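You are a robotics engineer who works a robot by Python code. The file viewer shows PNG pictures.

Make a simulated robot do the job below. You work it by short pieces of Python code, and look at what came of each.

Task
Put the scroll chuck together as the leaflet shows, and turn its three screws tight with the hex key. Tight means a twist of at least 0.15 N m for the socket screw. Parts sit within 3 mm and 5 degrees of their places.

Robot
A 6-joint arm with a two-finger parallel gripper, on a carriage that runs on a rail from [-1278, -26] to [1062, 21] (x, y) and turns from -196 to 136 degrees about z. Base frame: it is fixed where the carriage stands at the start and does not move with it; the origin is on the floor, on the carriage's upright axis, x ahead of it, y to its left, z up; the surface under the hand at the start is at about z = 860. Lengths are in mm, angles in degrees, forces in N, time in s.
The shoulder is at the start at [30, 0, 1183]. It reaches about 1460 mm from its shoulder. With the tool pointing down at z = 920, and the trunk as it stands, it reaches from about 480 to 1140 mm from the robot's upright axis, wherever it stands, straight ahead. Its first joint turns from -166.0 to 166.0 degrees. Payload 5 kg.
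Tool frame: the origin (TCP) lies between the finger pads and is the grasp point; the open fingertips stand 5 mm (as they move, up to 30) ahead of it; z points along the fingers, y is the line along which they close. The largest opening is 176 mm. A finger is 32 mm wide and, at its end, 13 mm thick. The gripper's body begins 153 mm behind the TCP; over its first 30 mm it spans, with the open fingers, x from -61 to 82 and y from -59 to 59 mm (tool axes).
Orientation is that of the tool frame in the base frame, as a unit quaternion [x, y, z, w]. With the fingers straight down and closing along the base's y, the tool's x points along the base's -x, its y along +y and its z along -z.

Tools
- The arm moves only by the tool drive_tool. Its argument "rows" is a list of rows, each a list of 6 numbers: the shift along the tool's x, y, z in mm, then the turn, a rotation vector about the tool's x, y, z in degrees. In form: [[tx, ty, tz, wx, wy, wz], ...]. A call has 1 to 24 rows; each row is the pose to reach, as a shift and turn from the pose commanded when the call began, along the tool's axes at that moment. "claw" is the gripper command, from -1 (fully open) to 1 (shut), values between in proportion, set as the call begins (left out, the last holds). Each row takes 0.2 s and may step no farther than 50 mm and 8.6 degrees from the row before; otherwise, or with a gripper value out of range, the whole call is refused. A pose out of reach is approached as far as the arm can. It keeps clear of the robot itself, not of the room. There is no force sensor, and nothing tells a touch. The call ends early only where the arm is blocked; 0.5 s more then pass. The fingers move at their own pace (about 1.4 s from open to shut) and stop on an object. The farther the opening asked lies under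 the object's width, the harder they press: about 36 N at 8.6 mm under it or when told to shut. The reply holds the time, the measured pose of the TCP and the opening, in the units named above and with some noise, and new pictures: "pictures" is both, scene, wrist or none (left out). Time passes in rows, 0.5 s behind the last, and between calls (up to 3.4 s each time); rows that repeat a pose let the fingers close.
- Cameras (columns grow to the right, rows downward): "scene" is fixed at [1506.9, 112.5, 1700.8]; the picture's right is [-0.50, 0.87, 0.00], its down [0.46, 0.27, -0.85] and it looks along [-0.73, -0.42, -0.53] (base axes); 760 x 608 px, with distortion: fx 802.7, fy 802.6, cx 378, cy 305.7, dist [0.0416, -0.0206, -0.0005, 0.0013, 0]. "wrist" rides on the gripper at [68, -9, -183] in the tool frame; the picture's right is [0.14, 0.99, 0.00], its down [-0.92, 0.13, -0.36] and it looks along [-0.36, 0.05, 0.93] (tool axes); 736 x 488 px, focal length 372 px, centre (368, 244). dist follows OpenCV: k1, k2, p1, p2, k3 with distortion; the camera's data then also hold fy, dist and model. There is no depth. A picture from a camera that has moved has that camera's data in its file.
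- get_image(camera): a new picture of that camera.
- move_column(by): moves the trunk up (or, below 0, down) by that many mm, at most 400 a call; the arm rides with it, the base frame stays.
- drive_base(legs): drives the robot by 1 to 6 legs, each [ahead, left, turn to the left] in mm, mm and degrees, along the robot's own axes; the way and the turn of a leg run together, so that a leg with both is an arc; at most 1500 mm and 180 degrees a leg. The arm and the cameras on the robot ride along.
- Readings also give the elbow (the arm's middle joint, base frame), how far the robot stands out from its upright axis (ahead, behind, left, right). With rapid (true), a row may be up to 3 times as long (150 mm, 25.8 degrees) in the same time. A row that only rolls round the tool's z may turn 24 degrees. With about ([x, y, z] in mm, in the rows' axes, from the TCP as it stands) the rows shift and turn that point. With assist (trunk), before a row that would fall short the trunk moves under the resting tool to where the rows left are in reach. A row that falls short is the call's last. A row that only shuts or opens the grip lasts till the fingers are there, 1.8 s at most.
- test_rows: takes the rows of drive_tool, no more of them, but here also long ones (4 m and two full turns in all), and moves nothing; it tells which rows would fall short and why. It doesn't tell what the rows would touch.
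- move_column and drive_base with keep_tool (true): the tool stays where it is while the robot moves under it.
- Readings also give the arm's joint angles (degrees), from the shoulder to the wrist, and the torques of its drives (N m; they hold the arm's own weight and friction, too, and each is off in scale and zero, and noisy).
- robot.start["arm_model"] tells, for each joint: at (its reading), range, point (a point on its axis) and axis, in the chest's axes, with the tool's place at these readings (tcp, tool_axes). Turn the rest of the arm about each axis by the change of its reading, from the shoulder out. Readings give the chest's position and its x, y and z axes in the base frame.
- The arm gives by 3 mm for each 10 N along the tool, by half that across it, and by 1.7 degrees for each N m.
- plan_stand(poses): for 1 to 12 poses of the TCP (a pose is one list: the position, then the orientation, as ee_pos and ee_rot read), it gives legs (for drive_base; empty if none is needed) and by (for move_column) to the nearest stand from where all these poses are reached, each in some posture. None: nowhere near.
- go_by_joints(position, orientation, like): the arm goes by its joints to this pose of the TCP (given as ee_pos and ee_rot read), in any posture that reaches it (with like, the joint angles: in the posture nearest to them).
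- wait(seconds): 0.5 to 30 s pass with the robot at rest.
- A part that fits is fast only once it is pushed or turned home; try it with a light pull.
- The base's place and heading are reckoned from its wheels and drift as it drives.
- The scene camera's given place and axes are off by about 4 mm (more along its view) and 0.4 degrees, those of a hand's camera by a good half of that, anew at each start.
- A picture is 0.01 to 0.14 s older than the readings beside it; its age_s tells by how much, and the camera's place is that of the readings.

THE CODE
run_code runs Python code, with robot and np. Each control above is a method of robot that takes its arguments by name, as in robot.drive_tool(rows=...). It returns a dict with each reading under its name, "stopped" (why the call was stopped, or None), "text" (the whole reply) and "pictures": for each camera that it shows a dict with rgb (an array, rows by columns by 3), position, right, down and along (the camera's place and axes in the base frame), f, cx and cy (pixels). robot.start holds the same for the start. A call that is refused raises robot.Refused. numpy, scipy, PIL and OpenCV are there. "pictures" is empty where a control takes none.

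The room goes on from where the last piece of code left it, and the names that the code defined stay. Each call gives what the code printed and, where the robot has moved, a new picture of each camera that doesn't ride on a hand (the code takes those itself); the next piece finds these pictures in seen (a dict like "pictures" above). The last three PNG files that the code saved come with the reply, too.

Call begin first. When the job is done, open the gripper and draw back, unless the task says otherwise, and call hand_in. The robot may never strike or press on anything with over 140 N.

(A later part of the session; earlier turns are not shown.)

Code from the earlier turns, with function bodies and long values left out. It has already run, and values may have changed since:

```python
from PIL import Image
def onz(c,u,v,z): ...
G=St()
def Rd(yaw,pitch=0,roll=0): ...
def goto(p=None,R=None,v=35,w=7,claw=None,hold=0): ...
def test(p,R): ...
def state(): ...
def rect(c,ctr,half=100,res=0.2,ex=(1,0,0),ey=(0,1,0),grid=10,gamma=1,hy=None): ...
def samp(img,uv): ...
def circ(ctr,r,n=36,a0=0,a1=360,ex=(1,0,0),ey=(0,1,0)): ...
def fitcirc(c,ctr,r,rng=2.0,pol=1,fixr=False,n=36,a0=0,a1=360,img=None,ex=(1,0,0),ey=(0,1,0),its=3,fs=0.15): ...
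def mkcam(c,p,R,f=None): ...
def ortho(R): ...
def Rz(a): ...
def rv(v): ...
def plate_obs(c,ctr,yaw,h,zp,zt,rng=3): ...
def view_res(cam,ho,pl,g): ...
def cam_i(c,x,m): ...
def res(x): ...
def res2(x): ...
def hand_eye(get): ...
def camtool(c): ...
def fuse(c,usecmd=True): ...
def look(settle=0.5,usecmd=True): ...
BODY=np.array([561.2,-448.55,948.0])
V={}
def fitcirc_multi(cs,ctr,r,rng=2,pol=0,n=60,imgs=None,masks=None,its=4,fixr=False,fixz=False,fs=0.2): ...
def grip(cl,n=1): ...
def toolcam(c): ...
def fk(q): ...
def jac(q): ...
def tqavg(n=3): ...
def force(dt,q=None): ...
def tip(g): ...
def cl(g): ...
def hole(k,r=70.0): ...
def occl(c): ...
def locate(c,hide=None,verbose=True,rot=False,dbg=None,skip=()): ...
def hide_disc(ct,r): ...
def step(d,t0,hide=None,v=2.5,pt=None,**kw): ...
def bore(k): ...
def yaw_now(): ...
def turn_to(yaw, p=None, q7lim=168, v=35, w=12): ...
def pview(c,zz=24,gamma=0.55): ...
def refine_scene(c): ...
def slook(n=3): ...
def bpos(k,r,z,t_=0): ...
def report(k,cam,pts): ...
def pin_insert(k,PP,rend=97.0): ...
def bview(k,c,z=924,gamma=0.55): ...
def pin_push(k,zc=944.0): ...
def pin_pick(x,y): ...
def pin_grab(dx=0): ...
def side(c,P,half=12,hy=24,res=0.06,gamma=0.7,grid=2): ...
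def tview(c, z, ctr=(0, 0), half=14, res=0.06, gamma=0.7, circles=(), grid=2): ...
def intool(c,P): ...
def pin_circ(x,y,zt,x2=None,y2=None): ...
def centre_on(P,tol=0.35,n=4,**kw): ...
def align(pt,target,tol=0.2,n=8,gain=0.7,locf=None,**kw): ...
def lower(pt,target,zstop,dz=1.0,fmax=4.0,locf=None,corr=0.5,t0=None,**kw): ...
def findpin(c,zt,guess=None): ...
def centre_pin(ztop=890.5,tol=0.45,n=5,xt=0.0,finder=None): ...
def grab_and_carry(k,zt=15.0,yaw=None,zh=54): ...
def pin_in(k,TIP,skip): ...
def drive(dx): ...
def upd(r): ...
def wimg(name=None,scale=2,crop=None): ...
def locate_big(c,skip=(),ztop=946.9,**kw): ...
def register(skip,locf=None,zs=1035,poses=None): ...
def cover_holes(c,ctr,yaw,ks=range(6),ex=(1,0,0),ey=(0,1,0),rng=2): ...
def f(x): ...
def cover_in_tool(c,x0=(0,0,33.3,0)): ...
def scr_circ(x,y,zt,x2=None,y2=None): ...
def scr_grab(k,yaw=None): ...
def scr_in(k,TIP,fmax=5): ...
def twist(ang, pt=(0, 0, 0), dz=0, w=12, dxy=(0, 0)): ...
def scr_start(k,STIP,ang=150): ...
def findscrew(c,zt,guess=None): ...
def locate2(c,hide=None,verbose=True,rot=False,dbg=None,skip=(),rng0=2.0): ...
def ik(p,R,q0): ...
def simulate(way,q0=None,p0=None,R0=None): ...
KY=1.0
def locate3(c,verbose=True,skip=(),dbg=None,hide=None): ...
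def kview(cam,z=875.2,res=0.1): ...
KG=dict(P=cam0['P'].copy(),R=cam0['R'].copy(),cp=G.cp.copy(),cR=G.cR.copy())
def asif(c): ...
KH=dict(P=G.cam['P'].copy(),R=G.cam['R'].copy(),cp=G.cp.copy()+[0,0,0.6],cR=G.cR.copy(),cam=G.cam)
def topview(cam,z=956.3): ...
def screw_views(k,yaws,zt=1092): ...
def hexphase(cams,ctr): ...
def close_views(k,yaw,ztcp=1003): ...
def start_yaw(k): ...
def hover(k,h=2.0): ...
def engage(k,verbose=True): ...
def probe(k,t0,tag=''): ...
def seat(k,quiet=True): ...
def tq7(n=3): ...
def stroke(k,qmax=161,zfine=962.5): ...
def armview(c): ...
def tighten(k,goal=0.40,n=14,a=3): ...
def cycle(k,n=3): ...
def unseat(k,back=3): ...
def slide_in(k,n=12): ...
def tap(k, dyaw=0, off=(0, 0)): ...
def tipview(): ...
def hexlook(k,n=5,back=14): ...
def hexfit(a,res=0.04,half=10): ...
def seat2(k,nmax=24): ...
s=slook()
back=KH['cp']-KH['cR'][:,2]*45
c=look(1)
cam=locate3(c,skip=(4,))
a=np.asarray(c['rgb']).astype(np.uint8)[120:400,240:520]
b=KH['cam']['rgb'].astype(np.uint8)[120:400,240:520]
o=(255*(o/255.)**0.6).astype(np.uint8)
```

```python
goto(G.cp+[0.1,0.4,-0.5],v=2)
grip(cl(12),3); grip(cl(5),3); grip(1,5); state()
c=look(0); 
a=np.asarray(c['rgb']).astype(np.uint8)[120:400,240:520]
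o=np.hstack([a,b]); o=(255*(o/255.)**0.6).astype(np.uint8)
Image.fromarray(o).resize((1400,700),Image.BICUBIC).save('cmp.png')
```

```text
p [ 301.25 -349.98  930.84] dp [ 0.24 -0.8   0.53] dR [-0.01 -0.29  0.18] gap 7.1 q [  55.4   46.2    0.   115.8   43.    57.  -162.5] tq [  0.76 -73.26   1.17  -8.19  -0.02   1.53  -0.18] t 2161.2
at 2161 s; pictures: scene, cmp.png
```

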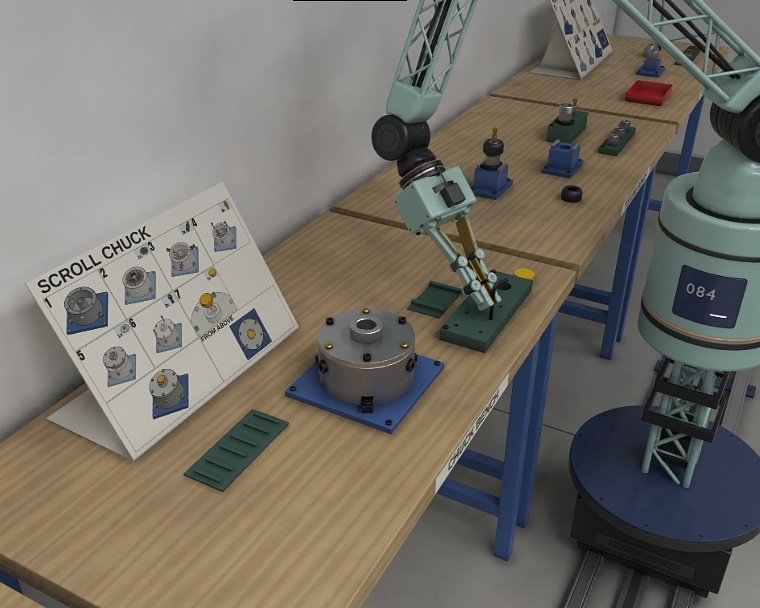

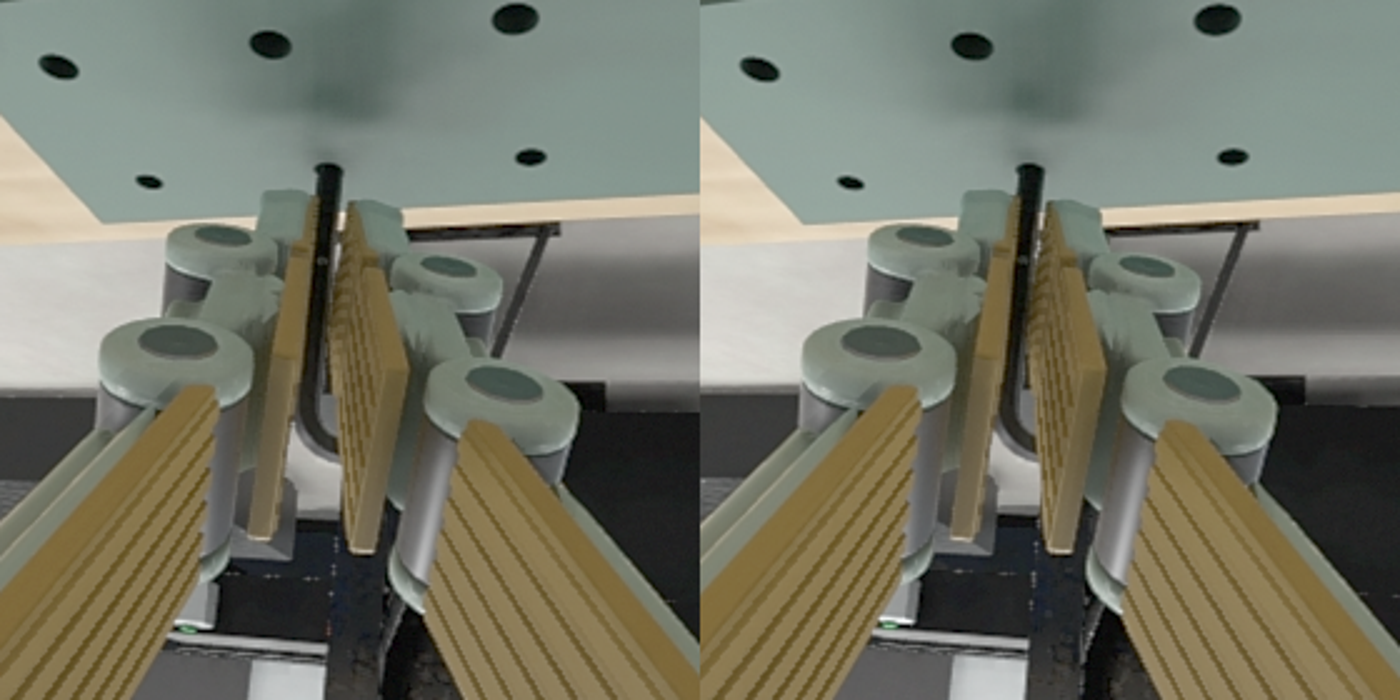

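```python
t0=tqavg(2)
for i in range(3):
    goto(G.cp+[0,0,3],v=2); print(force(tqavg(1)-t0),G.gap)
goto(G.cp+[0,0,16],v=3); print(force(tqavg(1)-t0),G.gap)
goto(G.cp+[0,0,30],v=10); state()
print(KY)
ok=goto([280,-400,995],Rd(KY+55,45)@Rz(-120),v=15,w=5); state()
if ok: ok=goto([260,-420,995],Rd(KY+30,45)@Rz(-60),v=15,w=5); state()
if ok: ok=goto([242,-448,990],Rd(KY,45),v=15,w=5); state()
c=look(1); Image.fromarray(np.asarray(c['rgb']).astype(np.uint8)).save('w.png')
```

```text
[-0.7  -0.54  0.25] 7.1
[0.11 0.01 0.14] 7.7
[ 0.56 -0.17  0.29] 7.7
[-0.88  0.18  0.28] 7.4
p [ 301.75 -347.68  984.74] dp [ 0.74  1.5  -0.57] dR [0.03 0.18 0.09] gap 7.4 q [  55.3   41.8    0.   115.6   41.1   60.5 -158.4] tq [  0.93 -70.24   1.03 -10.36   0.23   1.6   -0.11] t 2169.3
1.0
p [ 281.3  -400.16  995.74] dp [ 1.3  -0.16  0.74] dR [-0.06  0.24 -0.09] gap 7.4 q [ 61.7  40.1   0.  117.8  47.4  57.7 -96.7] tq [  0.83 -68.73   1.55  -9.66   0.39   1.49  -0.32] t 2173.0
p [ 259.67 -420.33  995.94] dp [-0.33 -0.33  0.94] dR [ 0.07 -0.04 -0.17] gap 7.4 q [ 67.2  36.8   0.  129.1  68.8  48.6 -41.3] tq [  0.23 -62.68   0.89  -8.43   0.18   1.55  -0.13] t 2176.7
p [ 243.24 -448.21  989.34] dp [ 1.24 -0.21 -0.66] dR [-0.23 -0.03  0.08] gap 7.4 q [ 68.7  34.7   0.  141.8 106.9  43.9   4.5] tq [  0.19 -58.5    1.27  -4.85  -0.28   1.67  -0.08] t 2180.8
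at 2182 s; pictures: scene, w.png
```

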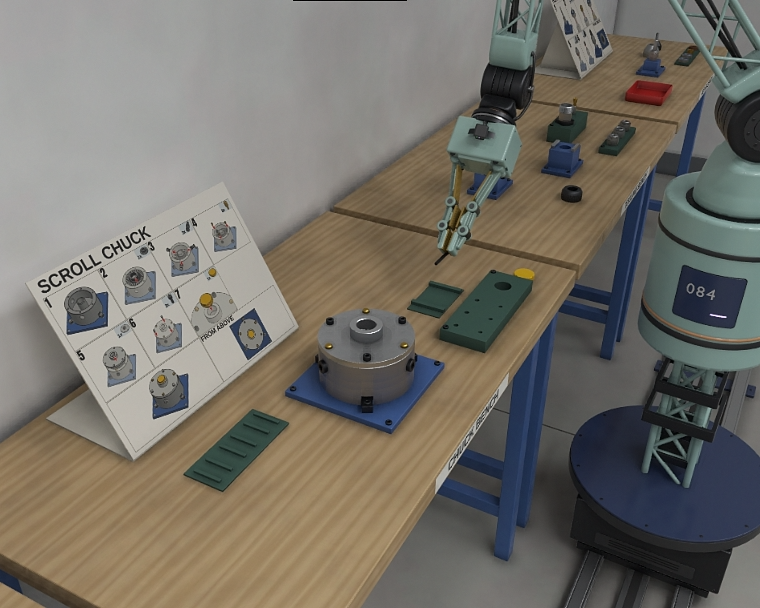

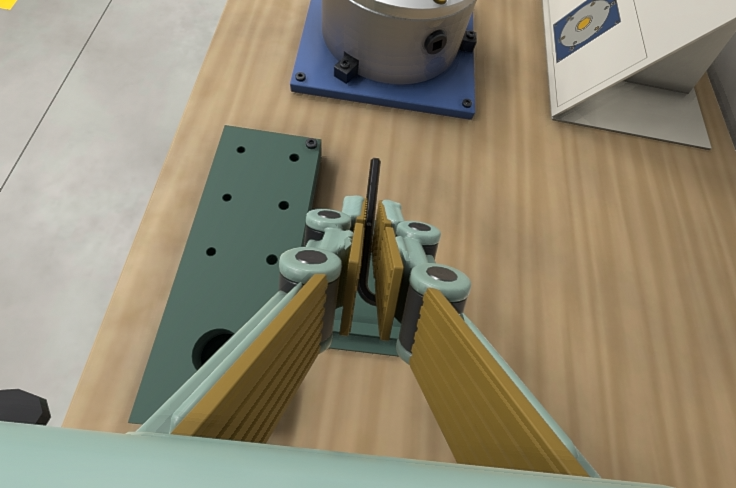

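```python
goto([241.7,-448.2,930],KG['cR'],v=12); goto([241.7,-448.2,903],v=5); state()
c=look(1); cam=locate3(c); print('P-KG',cam['P']-KG['P'])
t0=tqavg(2)
for i in range(8):
    e=cam['P']-KG['P']
    if e[2]<0.7: break
    goto(G.cp+[-e[0]*0.4,-e[1]*0.4,-min(1.5,max(e[2]-0.2,0.5))],v=1.5); F=force(tqavg(1)-t0); c=look(0,False); cam=locate3(c,verbose=False); print(cam['P']-KG['P'],F,G.gap,cam['n'])
    if F[2]>2.5: break
Image.fromarray(np.asarray(c['rgb']).astype(np.uint8)).save('w.png')
```

```text
p [ 242.64 -447.21  903.94] dp [0.94 0.99 0.94] dR [-0.27  0.08  0.19] gap 7.4 q [ 68.6  44.9   0.  141.8 116.2  47.7  -8.9] tq [  0.54 -63.32   1.53  -1.43  -0.6    1.57  -0.05] t 2185.4
locate3 [ 0.68 -0.1   0.22  0.   -0.01 -0.02] [0, 1, 2, 3, 4, 5] 0.34 P [ 242.7  -447.98  903.73] P-cmd [1.   0.22 0.73]
P-KG [-0.26  0.38  7.21]
[-0.51 -0.12  5.94] [ 0.55  0.28 -0.51] 7.4 6
[-1.71 -0.81  4.28] [-0.07  0.03  0.33] 7.4 6
[-0.48  0.04  1.65] [ 0.89 -0.33 -0.42] 7.4 6
[-0.49  0.06  0.71] [-0.63  0.01  0.63] 7.4 6
[ 0.91 -0.31 -0.32] [0.34 0.21 0.04] 7.4 6
at 2193 s; pictures: scene, w.png
```

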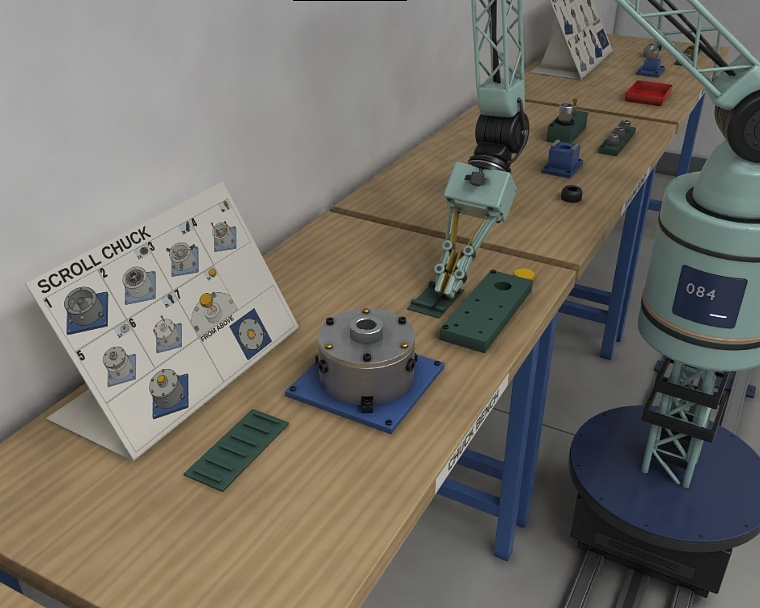

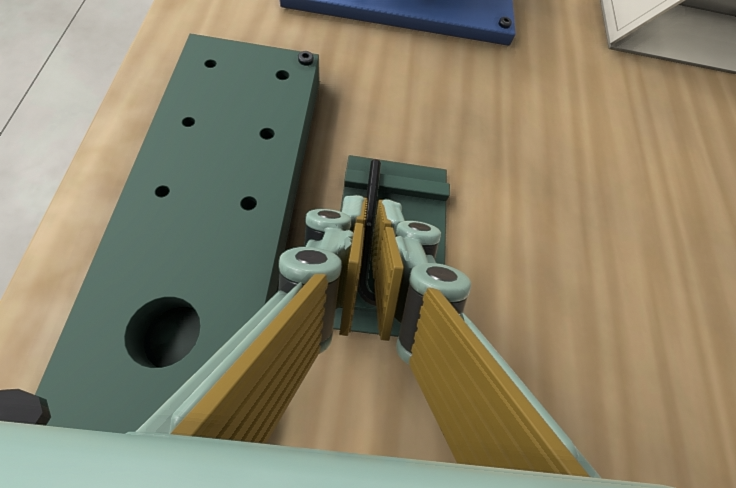

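```python
grip(cl(6),2); grip(cl(10),3); grip(cl(20),4); state()
goto(G.cp+[0,0,20],v=4); goto(G.cp+[0,0,40],v=12)
grip(cl(70),5)
c=look(1); cam=locate3(c)
Image.fromarray(np.asarray(c['rgb']).astype(np.uint8)).save('w.png')
r=kview(cam)
if r is not None: Image.fromarray(r).save('key.png')
```

```text
p [ 244.44 -447.81  896.14] dp [ 1.36  0.21 -0.4 ] dR [-0.23  0.08  0.08] gap 19.7 q [ 68.5  45.8   0.  141.5 116.9  48.   -9.7] tq [  0.7  -63.8    1.05  -1.15  -0.6    1.6   -0.09] t 2195.6
locate3 [ 0.76 -0.87  0.36  0.   -0.01 -0.02] [1, 2, 4, 5] 0.33 P [ 243.08 -448.43  956.24] P-cmd [-0.   -0.41 -0.3 ]
at 2201 s; pictures: scene, w.png, key.png
```

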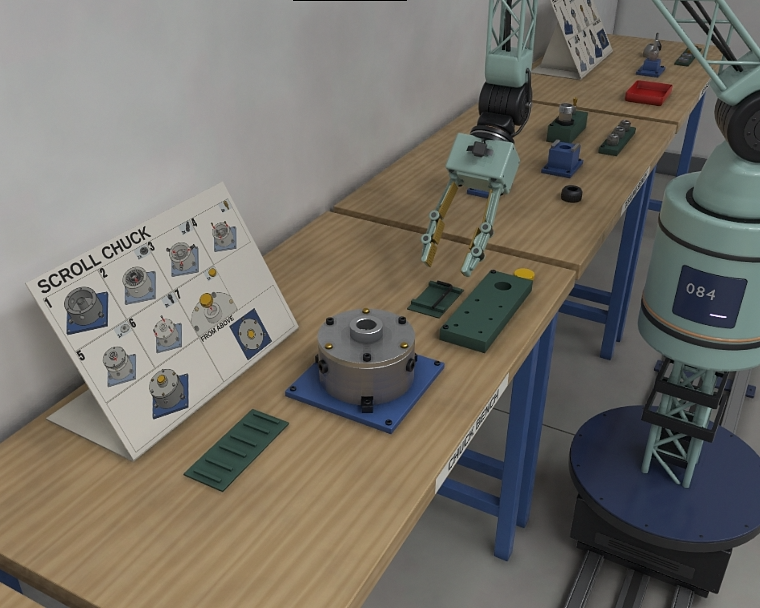

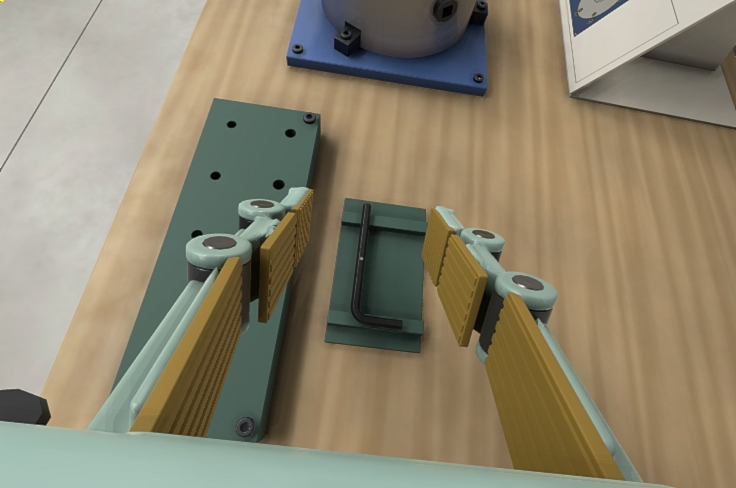

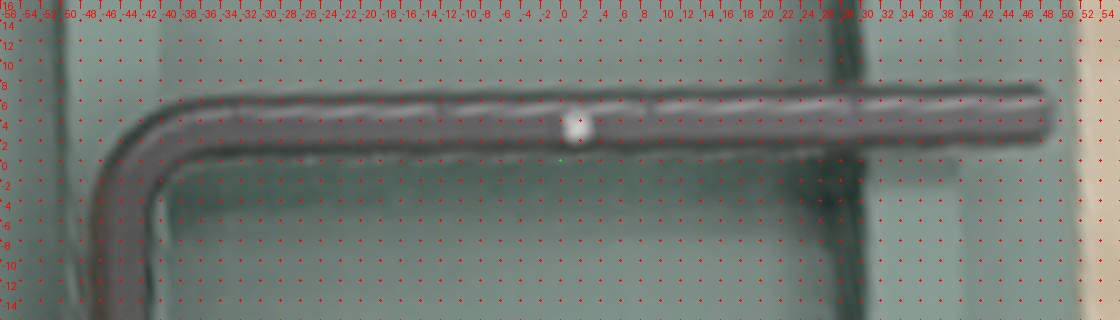

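```python
goto([260,-440,1040],v=20)
goto([260,-420,1050],Rd(0),v=20,w=6); state()
print(robot.start['arm_model'] if len(str(robot.start['arm_model']))<2500 else [j['range'] for j in robot.start['arm_model']['joints']])
```

```text
p [ 260.47 -419.03 1050.54] dp [0.47 0.97 0.54] dR [0.11 0.11 0.05] gap 69.6 q [ 44.1  24.2   0.  123.4   0.   32.5 135.7] tq [  0.67 -54.5    1.5  -14.26  -0.34   0.    -0.13] t 2205.2
{'at': [76.84, 17.38, 0.0, 107.66, -0.01, 54.96, -76.84], 'range': [[-164.0, 164.0], [-84.0, 118.0], [0.0, 0.0], [2.0, 147.0], [-164.0, 164.0], [-115.0, 115.0], [-172.0, 172.0]], 'point': [[30.0, 0.0, -178.0], [30.0, 0.0, 0.0], [43.3, -56.7, 186.0], [84.0, -230.8, 606.5], [117.9, -376.0, 556.9], [177.5, -631.0, 373.2], [177.5, -631.0, 303.2]], 'axis': [[0.0, 0.0, -1.0], [0.9737, 0.2277, 0.0], [0.0, 0.0, 0.0], [0.9737, 0.2277, 0.0], [0.1864, -0.7972, -0.5742], [0.9737, 0.2277, -0.0001], [-0.0001, 0.0, -1.0]], 'slides': [False, False, False, False, False, False, False], 'tcp': [177.5, -631.0, 40.2], 'tool_axes': [[-1.0, 0.0, 0.0001], [0.0, 1.0, 0.0], [-0.0001, 0.0, -1.0]]}
at 2205 s; pictures: scene
```

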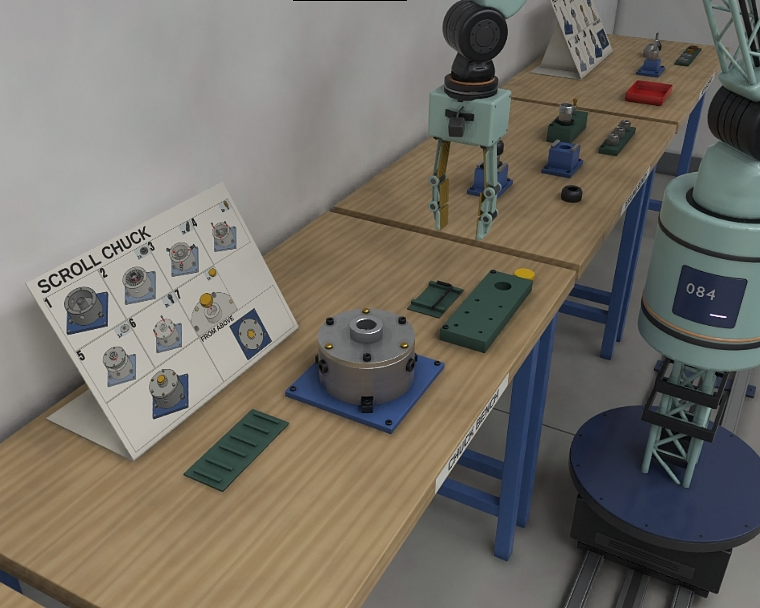

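```python
for p in ([103,-344,1000],[103,-344,895]):
    print(ik(p,Rd(0),G.q))
    print(test(np.array(p,float),Rd(0)))
print(G.r['robot x, y, heading'], {k_:v for k_,v in G.r.items() if 'stand' in k_ or 'out' in k_})
```

```text
(array([ 51.39,  20.54,   0.  , 144.41,  -0.01,  15.05, 128.4 ]), np.float64(1.1368683772161603e-13))
every row is in reach
(array([ 51.39,  33.63,   0.  , 147.17,   0.03,  -0.81, 128.37]), np.float64(3.979039320256561e-13))
would fall short: row 2 (row 2: joint 3 at its end (1 is at the shoulder); short by 5.0 mm and 0.0 degrees; the last pose is in reach with the trunk moved by -50.0 mm; with assist the robot looks for a place from which the rows are in reach)
[-199.6, -5.5, 0.0] {"joints allow a turn about the tool's z of": [30.0, -300.0], 'stands out': [1492.0, 1313.0, 333.0, 488.0]}
at 2205 s; pictures: scene
```

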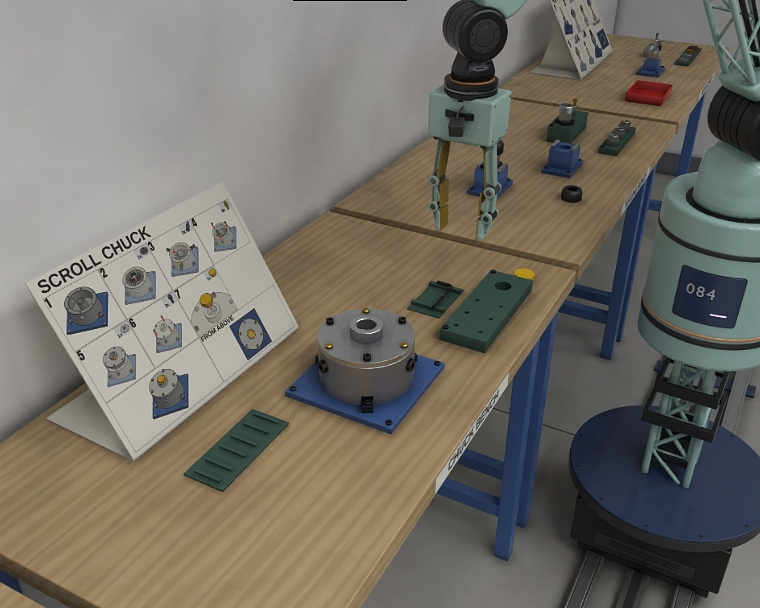

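```python
goto([380,-420,1080],v=25)
drive(-130)
c=look(1); Image.fromarray(np.asarray(c['rgb']).astype(np.uint8)).save('w.png')
cam=locate3(c)
```

```text
None [-317.0, -6.5, -0.2] [-320.6, -6.9, 1183.3] [[1.0, -0.0039, -0.0001], [0.0039, 1.0, -0.0001], [0.0001, 0.0001, 1.0]]
p [ 258.57 -423.53 1079.94] dp [ 2.98  0.01 -0.06] dR [ 0.11 -0.    0.34] gap 69.6 q [ 37.1  27.9   0.  110.6   0.1  41.5 142.6] tq [  0.1  -63.02   1.32 -17.5   -0.4   -0.1   -0.05] t 2209.4
locate3 [ 0.37 -0.55  0.03 -0.01 -0.01  0.  ] [0, 1, 2, 3, 4, 5] 0.38 P [ 257.63 -424.32 1080.16] P-cmd [ 2.04 -0.78  0.16]
at 2210 s; pictures: scene, w.png
```

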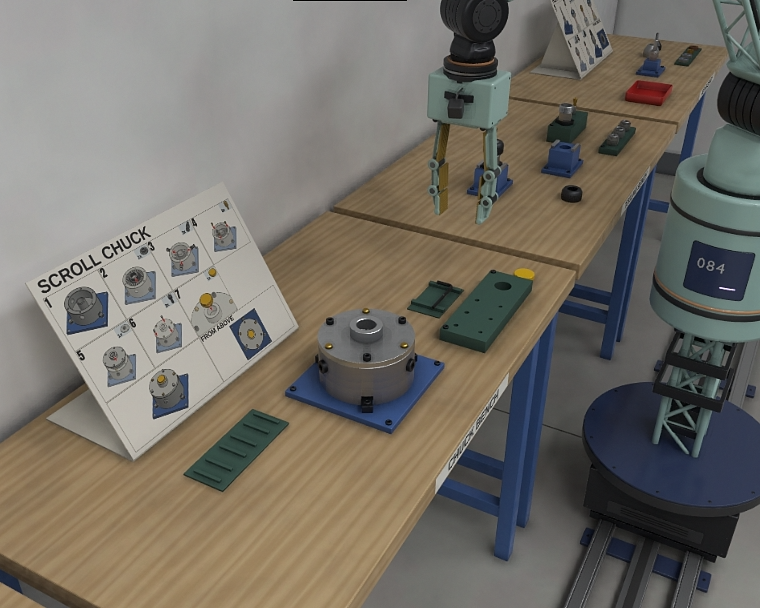

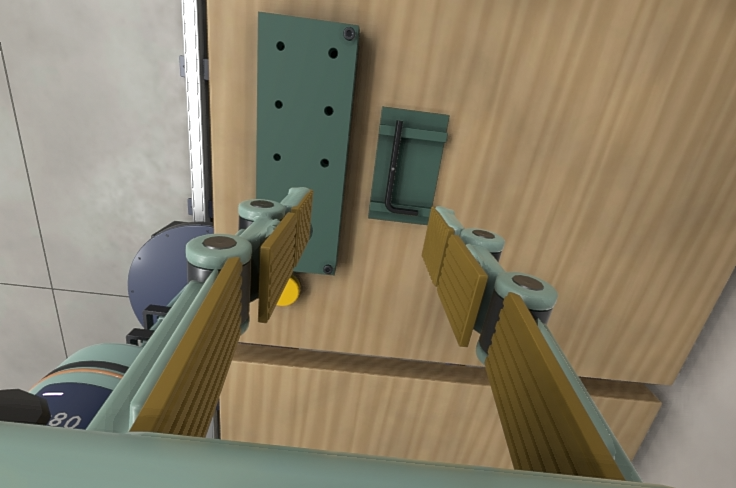

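```python
G.cp=G.cp+[1.2,-0.6,0]
grip(cl(90),3)
goto([103,-344,1000],Rd(0),v=25); state()
c1=locate3(look(1)); V['cap1']=c1
goto([103,-344,940],v=15); c2=locate3(look(1)); V['cap2']=c2
goto([103,-344,1000],v=15)
turn_to(90,[103,-375,1000]); 
goto([103,-350,990],Rd(90,35),v=15,w=6); state(); c3=locate3(look(1)); V['cap3']=c3
Image.fromarray(np.vstack([c1['rgb'],c2['rgb']]).astype(np.uint8)).save('w.png')
Image.fromarray(c3['rgb'].astype(np.uint8)).save('w3.png')
```

```text
p [ 103.05 -346.66 1000.04] dp [ 0.05 -2.66  0.04] dR [-0.11  0.    0.39] gap 89.6 q [ 40.7  24.4   0.  134.6   0.   21.  138.6] tq [ -0.11 -51.92   1.31 -10.62  -0.38  -0.12  -0.12] t 2213.9
locate3 [0. 0. 0. 0. 0. 0.] [] None P [ 102.96 -345.7  1000.04] P-cmd [-0.04 -1.7   0.04]
locate3 [0. 0. 0. 0. 0. 0.] [] None P [ 103.98 -344.06  941.4 ] P-cmd [ 0.98 -0.06  1.4 ]
p [ 103.75 -350.56  989.74] dp [ 0.75 -0.56 -0.26] dR [-0.21 -0.07  0.42] gap 89.6 q [ 53.4  37.3   0.  118.3  24.   56.2  16.9] tq [ -0.85 -68.77   1.1  -10.19   0.07   1.31  -0.05] t 2223.3
locate3 [ 0.49 -0.2  -0.1   0.01 -0.   -0.02] [1, 2, 4, 5] 0.43 P [ 103.89 -350.81  989.45] P-cmd [ 0.89 -0.81 -0.55]
at 2224 s; pictures: scene, w.png, w3.png
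```

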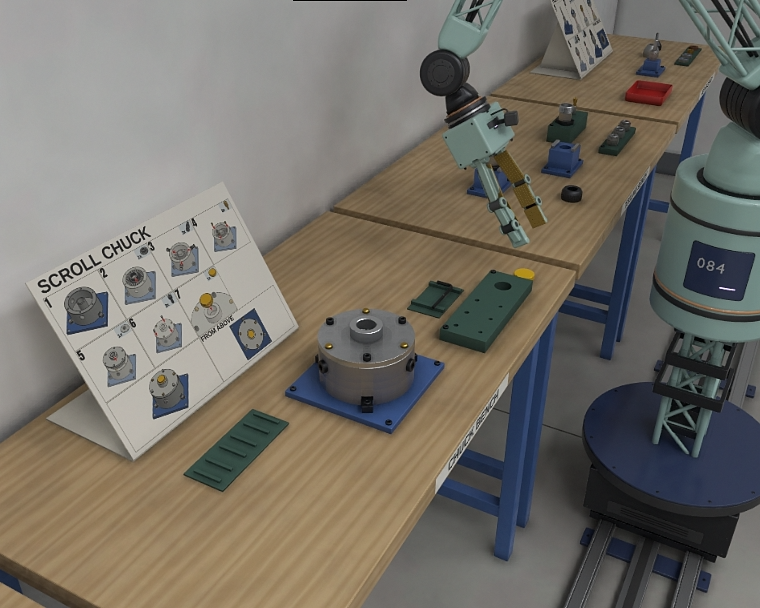

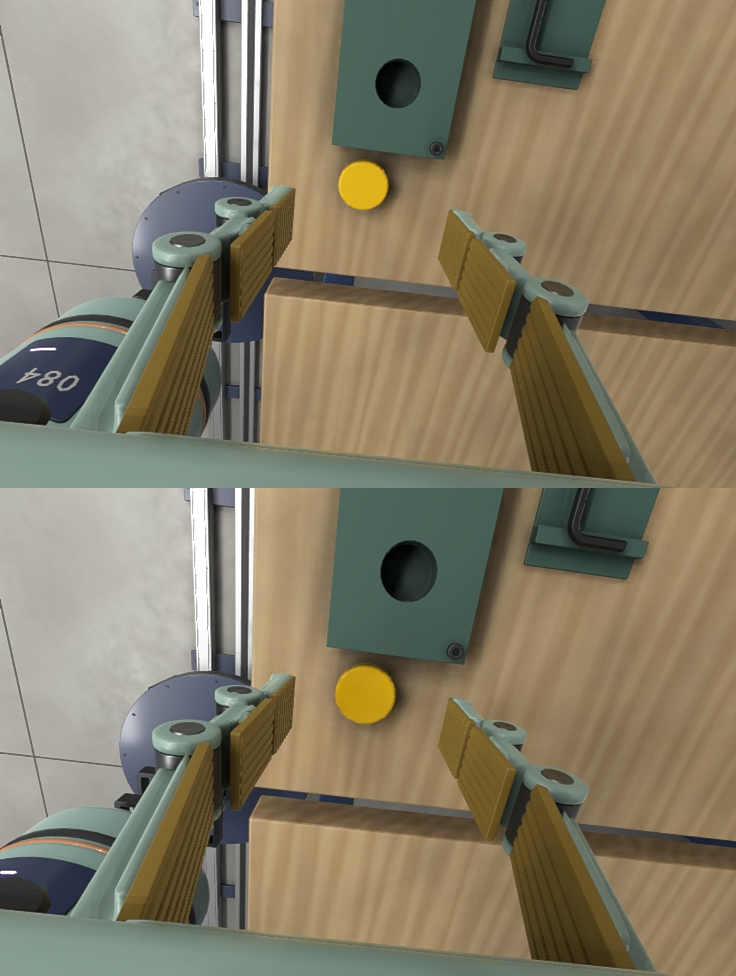

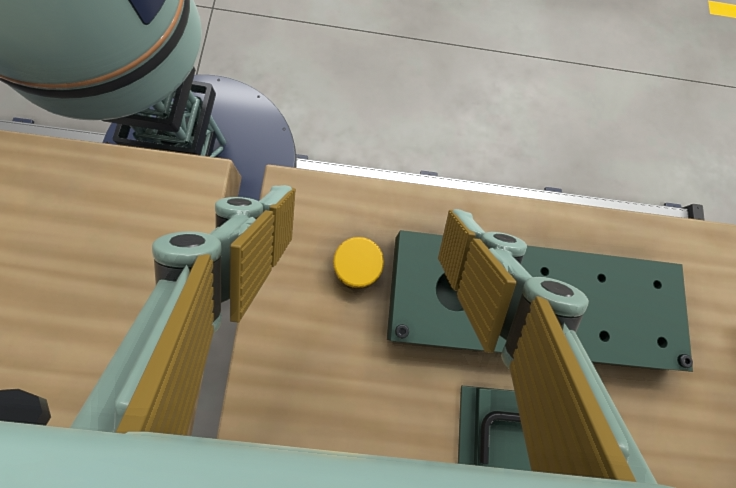

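```python
goto([103,-375,1010],Rd(90),v=15,w=6)
turn_to(250,[103,-390,1020])
print(ik([80,-405,960],Rd(250,-45),G.q)); print(test(np.array([80,-405,960.]),Rd(250,-45)))
```

```text
(array([  64.72,   43.69,    0.  ,  116.22,   35.06,   60.51, -163.81]), np.float64(3.353761712787673e-12))
every row is in reach
at 2232 s; pictures: scene
```

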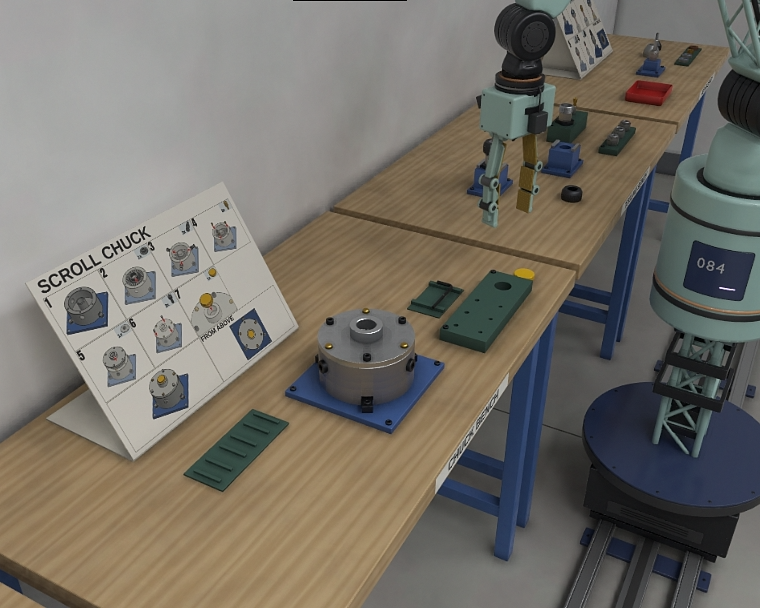

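```python
s=slook(); print(onz(s,[490,190],861) if True else None)
goto([85,-405,1000],Rd(250,-45),v=15,w=6); goto([85,-405,945],v=15); state()
c4=locate3(look(1)); V['cap4']=c4
Image.fromarray(c4['rgb'].astype(np.uint8)).save('w3.png')
yel=lambda c: c['rgb'][...,0].astype(float)-1.6*c['rgb'][...,2]
for z in (880,885,890):
    print(z,[np.round(np.r_[fitcirc(c,[103,-344,z],20,5,-1,img=yel(c))[:2]],2) for c in (c1,c2,c3)])
Image.fromarray(side(c4,[103,-344,875],half=30,hy=26,res=0.07,gamma=0.7)).save('side.png')
```

```text
Traceback (most recent call last):
  File "code147", line 1, in <module>
    s=slook(); print(onz(s,[490,190],861) if True else None)
                     ~~~^^^^^^^^^^^^^^^^^
TypeError: onz() missing 1 required positional argument: 'z'
at 2232 s; pictures: none, as the robot has not moved
```

```python
print(onz(s,490,190,861), onz(s,571,197,861))
goto([85,-405,1000],Rd(250,-45),v=15,w=6); goto([85,-405,945],v=15); state()
c4=locate3(look(1)); V['cap4']=c4
Image.fromarray(c4['rgb'].astype(np.uint8)).save('w3.png')
yel=lambda c: c['rgb'][...,0].astype(float)-1.6*c['rgb'][...,2]
for z in (880,885,890):
    for c in (c1,c2,c3):
        ct,rr,er=fitcirc(c,[103,-344,z],20,5,-1,img=yel(c)); print(z,ct,round(rr,2),round(er,2))
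Image.fromarray(side(c4,[103,-344,875],half=30,hy=26,res=0.07,gamma=0.7)).save('side.png')
```

```text
[-287.48 -580.47  861.  ] [-348.07 -387.47  861.  ]
p [  84.19 -405.94  944.94] dp [-0.81 -0.94 -0.06] dR [ 0.19 -0.16  0.24] gap 89.6 q [  64.4   45.1    0.   115.8   35.6   59.8 -164.5] tq [  0.47 -72.26   1.4   -8.34   0.16   1.62  -0.18] t 2235.3
locate3 [ 0.35  0.03  0.72  0.01 -0.02  0.01] [0, 2, 3, 4] 0.52 P [  85.09 -405.85  945.71] P-cmd [ 0.09 -0.85  0.71]
880 [ 104.47 -340.14  880.  ] 20.57 0.19
880 [ 103.84 -341.02  880.  ] 20.22 0.09
880 [ 103.52 -342.08  880.  ] 20.77 0.14
885 [ 105.59 -340.07  885.  ] 20.24 0.18
885 [ 105.26 -340.86  885.  ] 19.81 0.09
885 [ 103.33 -343.04  885.  ] 20.42 0.14
890 [ 106.71 -339.97  890.  ] 19.9 0.17
890 [ 106.69 -340.7   890.  ] 19.41 0.09
890 [ 103.16 -344.    890.  ] 20.08 0.11
at 2236 s; pictures: scene, w3.png, side.png
```

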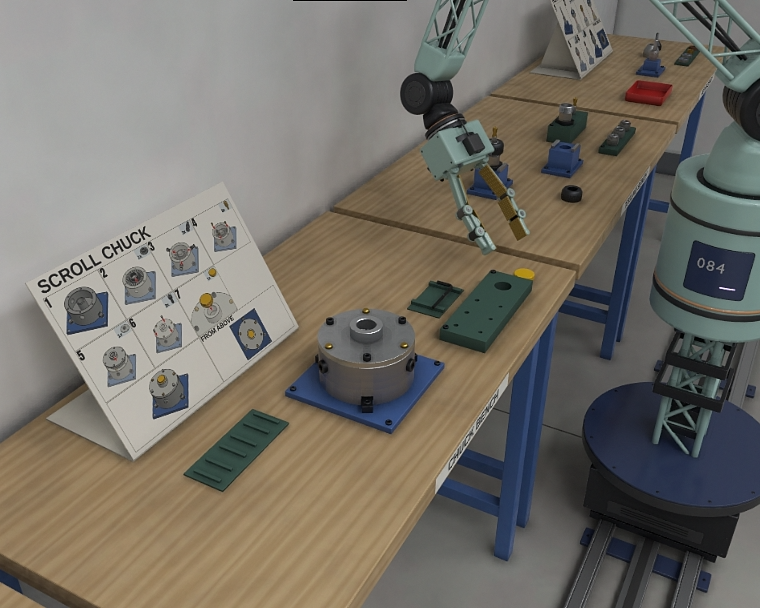

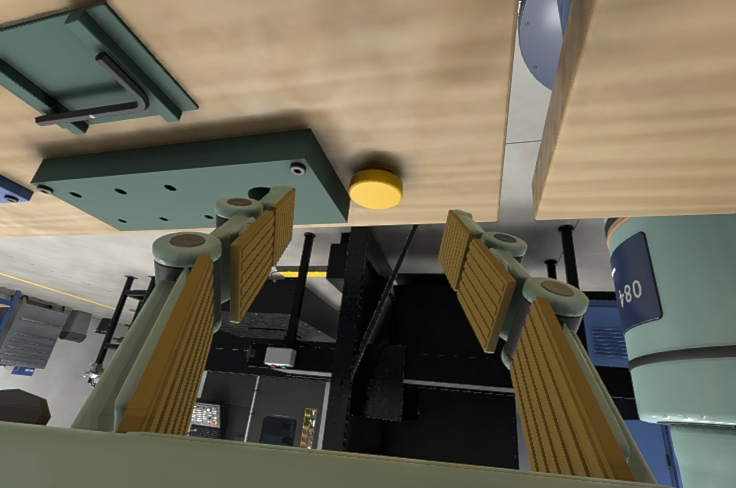

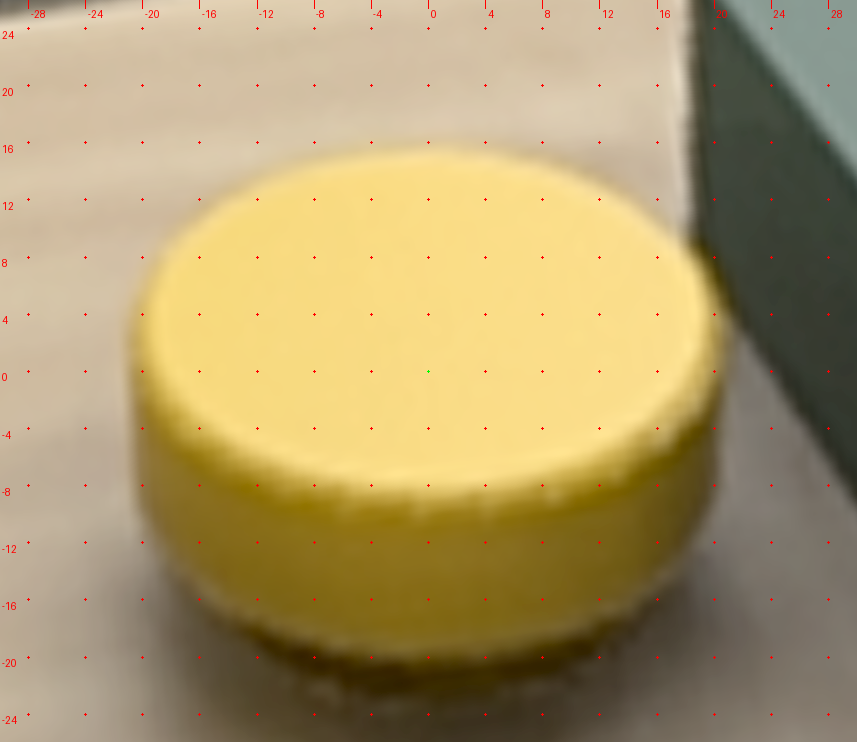

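```python
x,er=fitcirc_multi([c1,c2,c3],[103.5,-341.3,878.5],20.4,rng=2,pol=-1,imgs=[yel(c) for c in (c1,c2,c3)]); print(x,er)
goto([85,-405,1000],v=15); goto([103,-390,1020],Rd(250),v=15,w=6)
turn_to(120,[103,-370,1020]); turn_to(0,[103,-342,1000]); grip(cl(66),3)
goto([103,-341.3,925],v=15); state()
CAP=np.array([103.5,-341.3,878.8])
def capin(c,guess):
    ct,rr,er=fitcirc(c,guess,20.3,3,-1,img=yel(c),a0=-180+70,a1=180-70) if False else fitcirc(c,guess,20.3,3,-1,img=yel(c))
    return ct,rr,er
c=look(1,False); ct,rr,er=capin(c,CAP-[0,0,3]); print(ct,rr,er,'tool',c['R'].T@(ct-c['P']))
Image.fromarray(c['rgb'].astype(np.uint8)).save('w.png')
Image.fromarray(rect(c,CAP,28,0.08,grid=4)).save('cap.png')
```

```text
[ 103.6  -341.03  876.28   20.92] 0.2130657846514803
p [ 103.86 -341.36  924.74] dp [ 0.86 -0.06 -0.26] dR [-0.23  0.23  0.17] gap 65.8 q [ 40.1  31.9   0.  136.8  -0.9  11.3 140.3] tq [  0.53 -57.17   0.99  -7.13  -0.37  -0.03  -0.13] t 2251.2
[ 102.67 -340.24  875.8 ] 20.54042502227245 0.09305701381655693 tool [-0.82 -0.9  49.66]
at 2252 s; pictures: scene, w.png, cap.png
```

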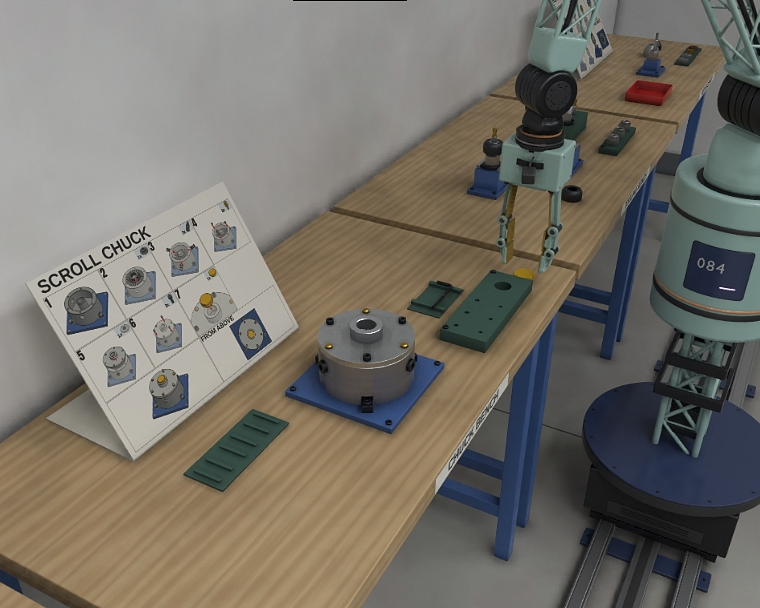

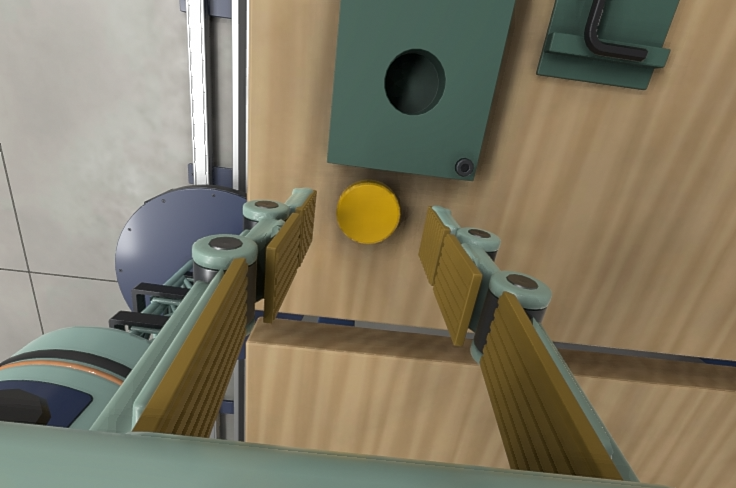

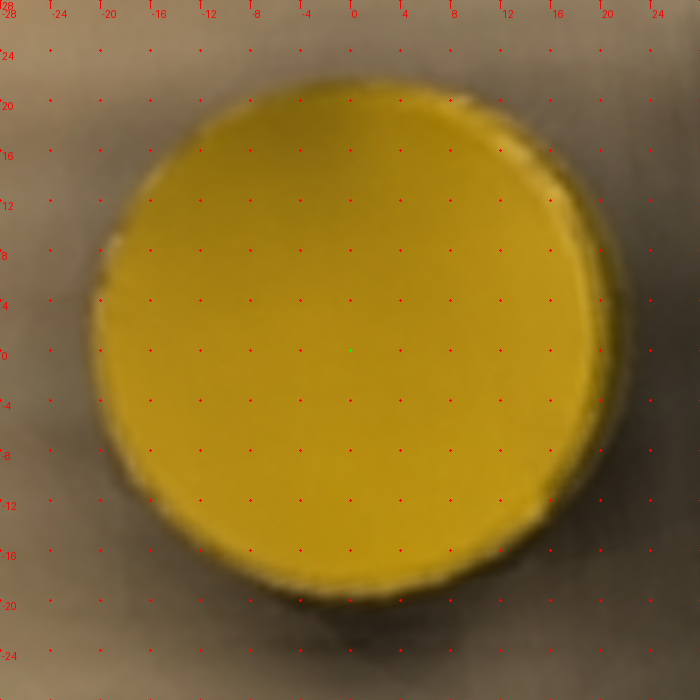

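```python
goto([102.8,-340.5,900.4],v=5); state()
c=look(1,False); ct,rr,er=capin(c,CAP-[0,0,3]); print(c['P'],ct,rr,er,'tool',c['R'].T@(ct-c['P']))
t0=tqavg(2)
grip(cl(48),3); grip(cl(38),3); grip(1,5); state(); print(force(tqavg(2)-t0))
c=look(0,False); CG=dict(P=c['P'].copy(),R=c['R'].copy(),cp=G.cp.copy()); print(c['P'])
Image.fromarray(c['rgb'].astype(np.uint8)).save('w.png')
Image.fromarray(tview(c,c['P'][2]-878.8,half=28,res=0.08,grid=4,gamma=1)).save('cap.png')
```

```text
p [ 103.76 -340.06  899.94] dp [ 0.96  0.44 -0.46] dR [-0.34  0.11  0.17] gap 65.8 q [ 40.   34.6   0.  137.3  -1.3   8.  140.8] tq [  0.35 -58.07   0.97  -5.88  -0.36  -0.01  -0.11] t 2253.8
[ 103.21 -340.09  900.13] [ 101.79 -340.79  875.8 ] 20.66544282401492 0.12370411854114526 tool [-1.4   0.6  24.33]
p [ 103.86 -340.16  899.94] dp [ 1.06  0.34 -0.46] dR [-0.34  0.11  0.17] gap 41.9 q [ 40.   34.6   0.  137.3  -1.3   8.  140.8] tq [  0.35 -57.68   1.27  -6.21  -0.36  -0.03  -0.14] t 2259.2
[ 0.02  0.26 -0.44]
[ 103.21 -340.13  900.03]
at 2260 s; pictures: scene, w.png, cap.png
```

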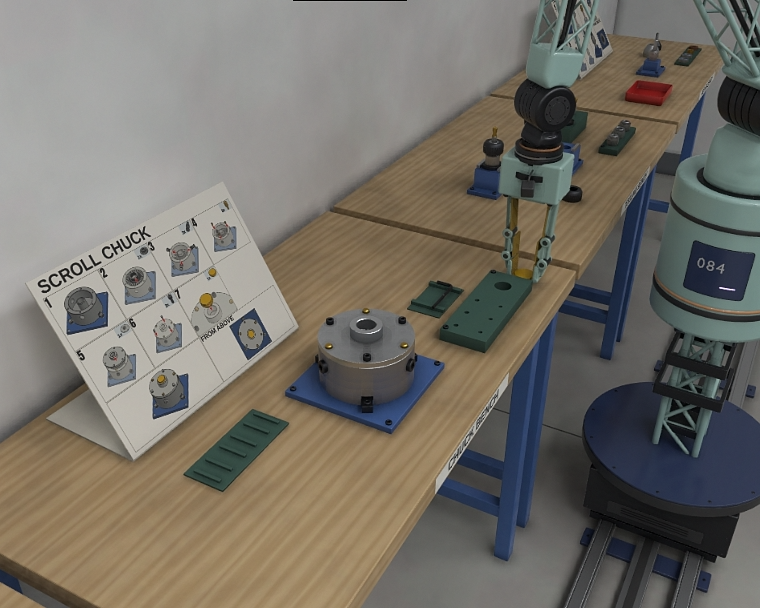

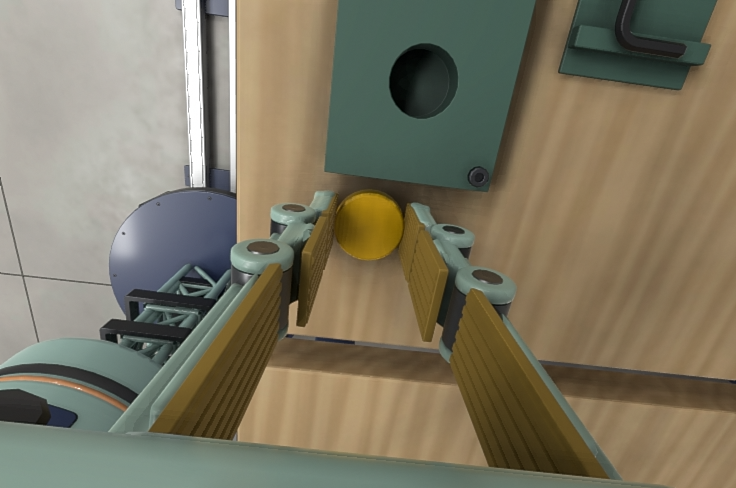

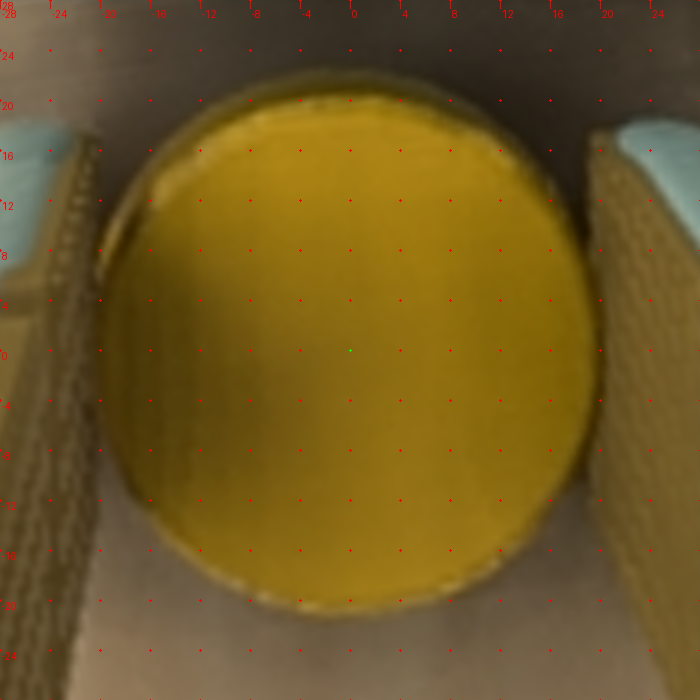

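```python
CT=np.array([-0.4,-0.15,39.2])
goto(G.cp+[0,0,15],v=4); goto([103,-341,1060],v=20); state()
turn_to(30,[400,-420,1070],v=30)
turn_to(60,[BODY[0]-30,BODY[1]-52,1050],v=20); state()
c=look(1,False); cam=locate2(c,rng0=3.0,dbg='dbg.png')
Image.fromarray(rect(cam,[BODY[0],BODY[1],978],32,0.08,grid=4)).save('hub.png')
Image.fromarray(tview(c,21.2,half=28,res=0.08,grid=4,gamma=1)).save('cap.png')
```

```text
p [ 103.46 -341.26 1060.04] dp [ 0.46 -0.26  0.04] dR [0.11 0.23 0.28] gap 41.9 q [ 40.1  18.8   0.  132.3  -0.1  29.1 139.4] tq [  0.86 -47.48   0.84 -13.37  -0.43   0.    -0.12] t 2263.8
p [ 533.38 -499.34 1049.14] dp [ 2.18  1.21 -0.86] dR [0.3  0.17 0.09] gap 41.9 q [30.8 49.9  0.  68.6  0.2 61.6 88.7] tq [  0.21 -90.75   1.45 -21.88  -0.44   0.14  -0.1 ] t 2269.0
locate shift [ 0.32 -0.4  -0.03 -0.   -0.   -0.07] n 57 med 0.0 P [ 532.81 -499.91 1048.96] P-cmd [ 1.61  0.64 -1.04]
at 2270 s; pictures: scene, dbg.png, hub.png, cap.png
```

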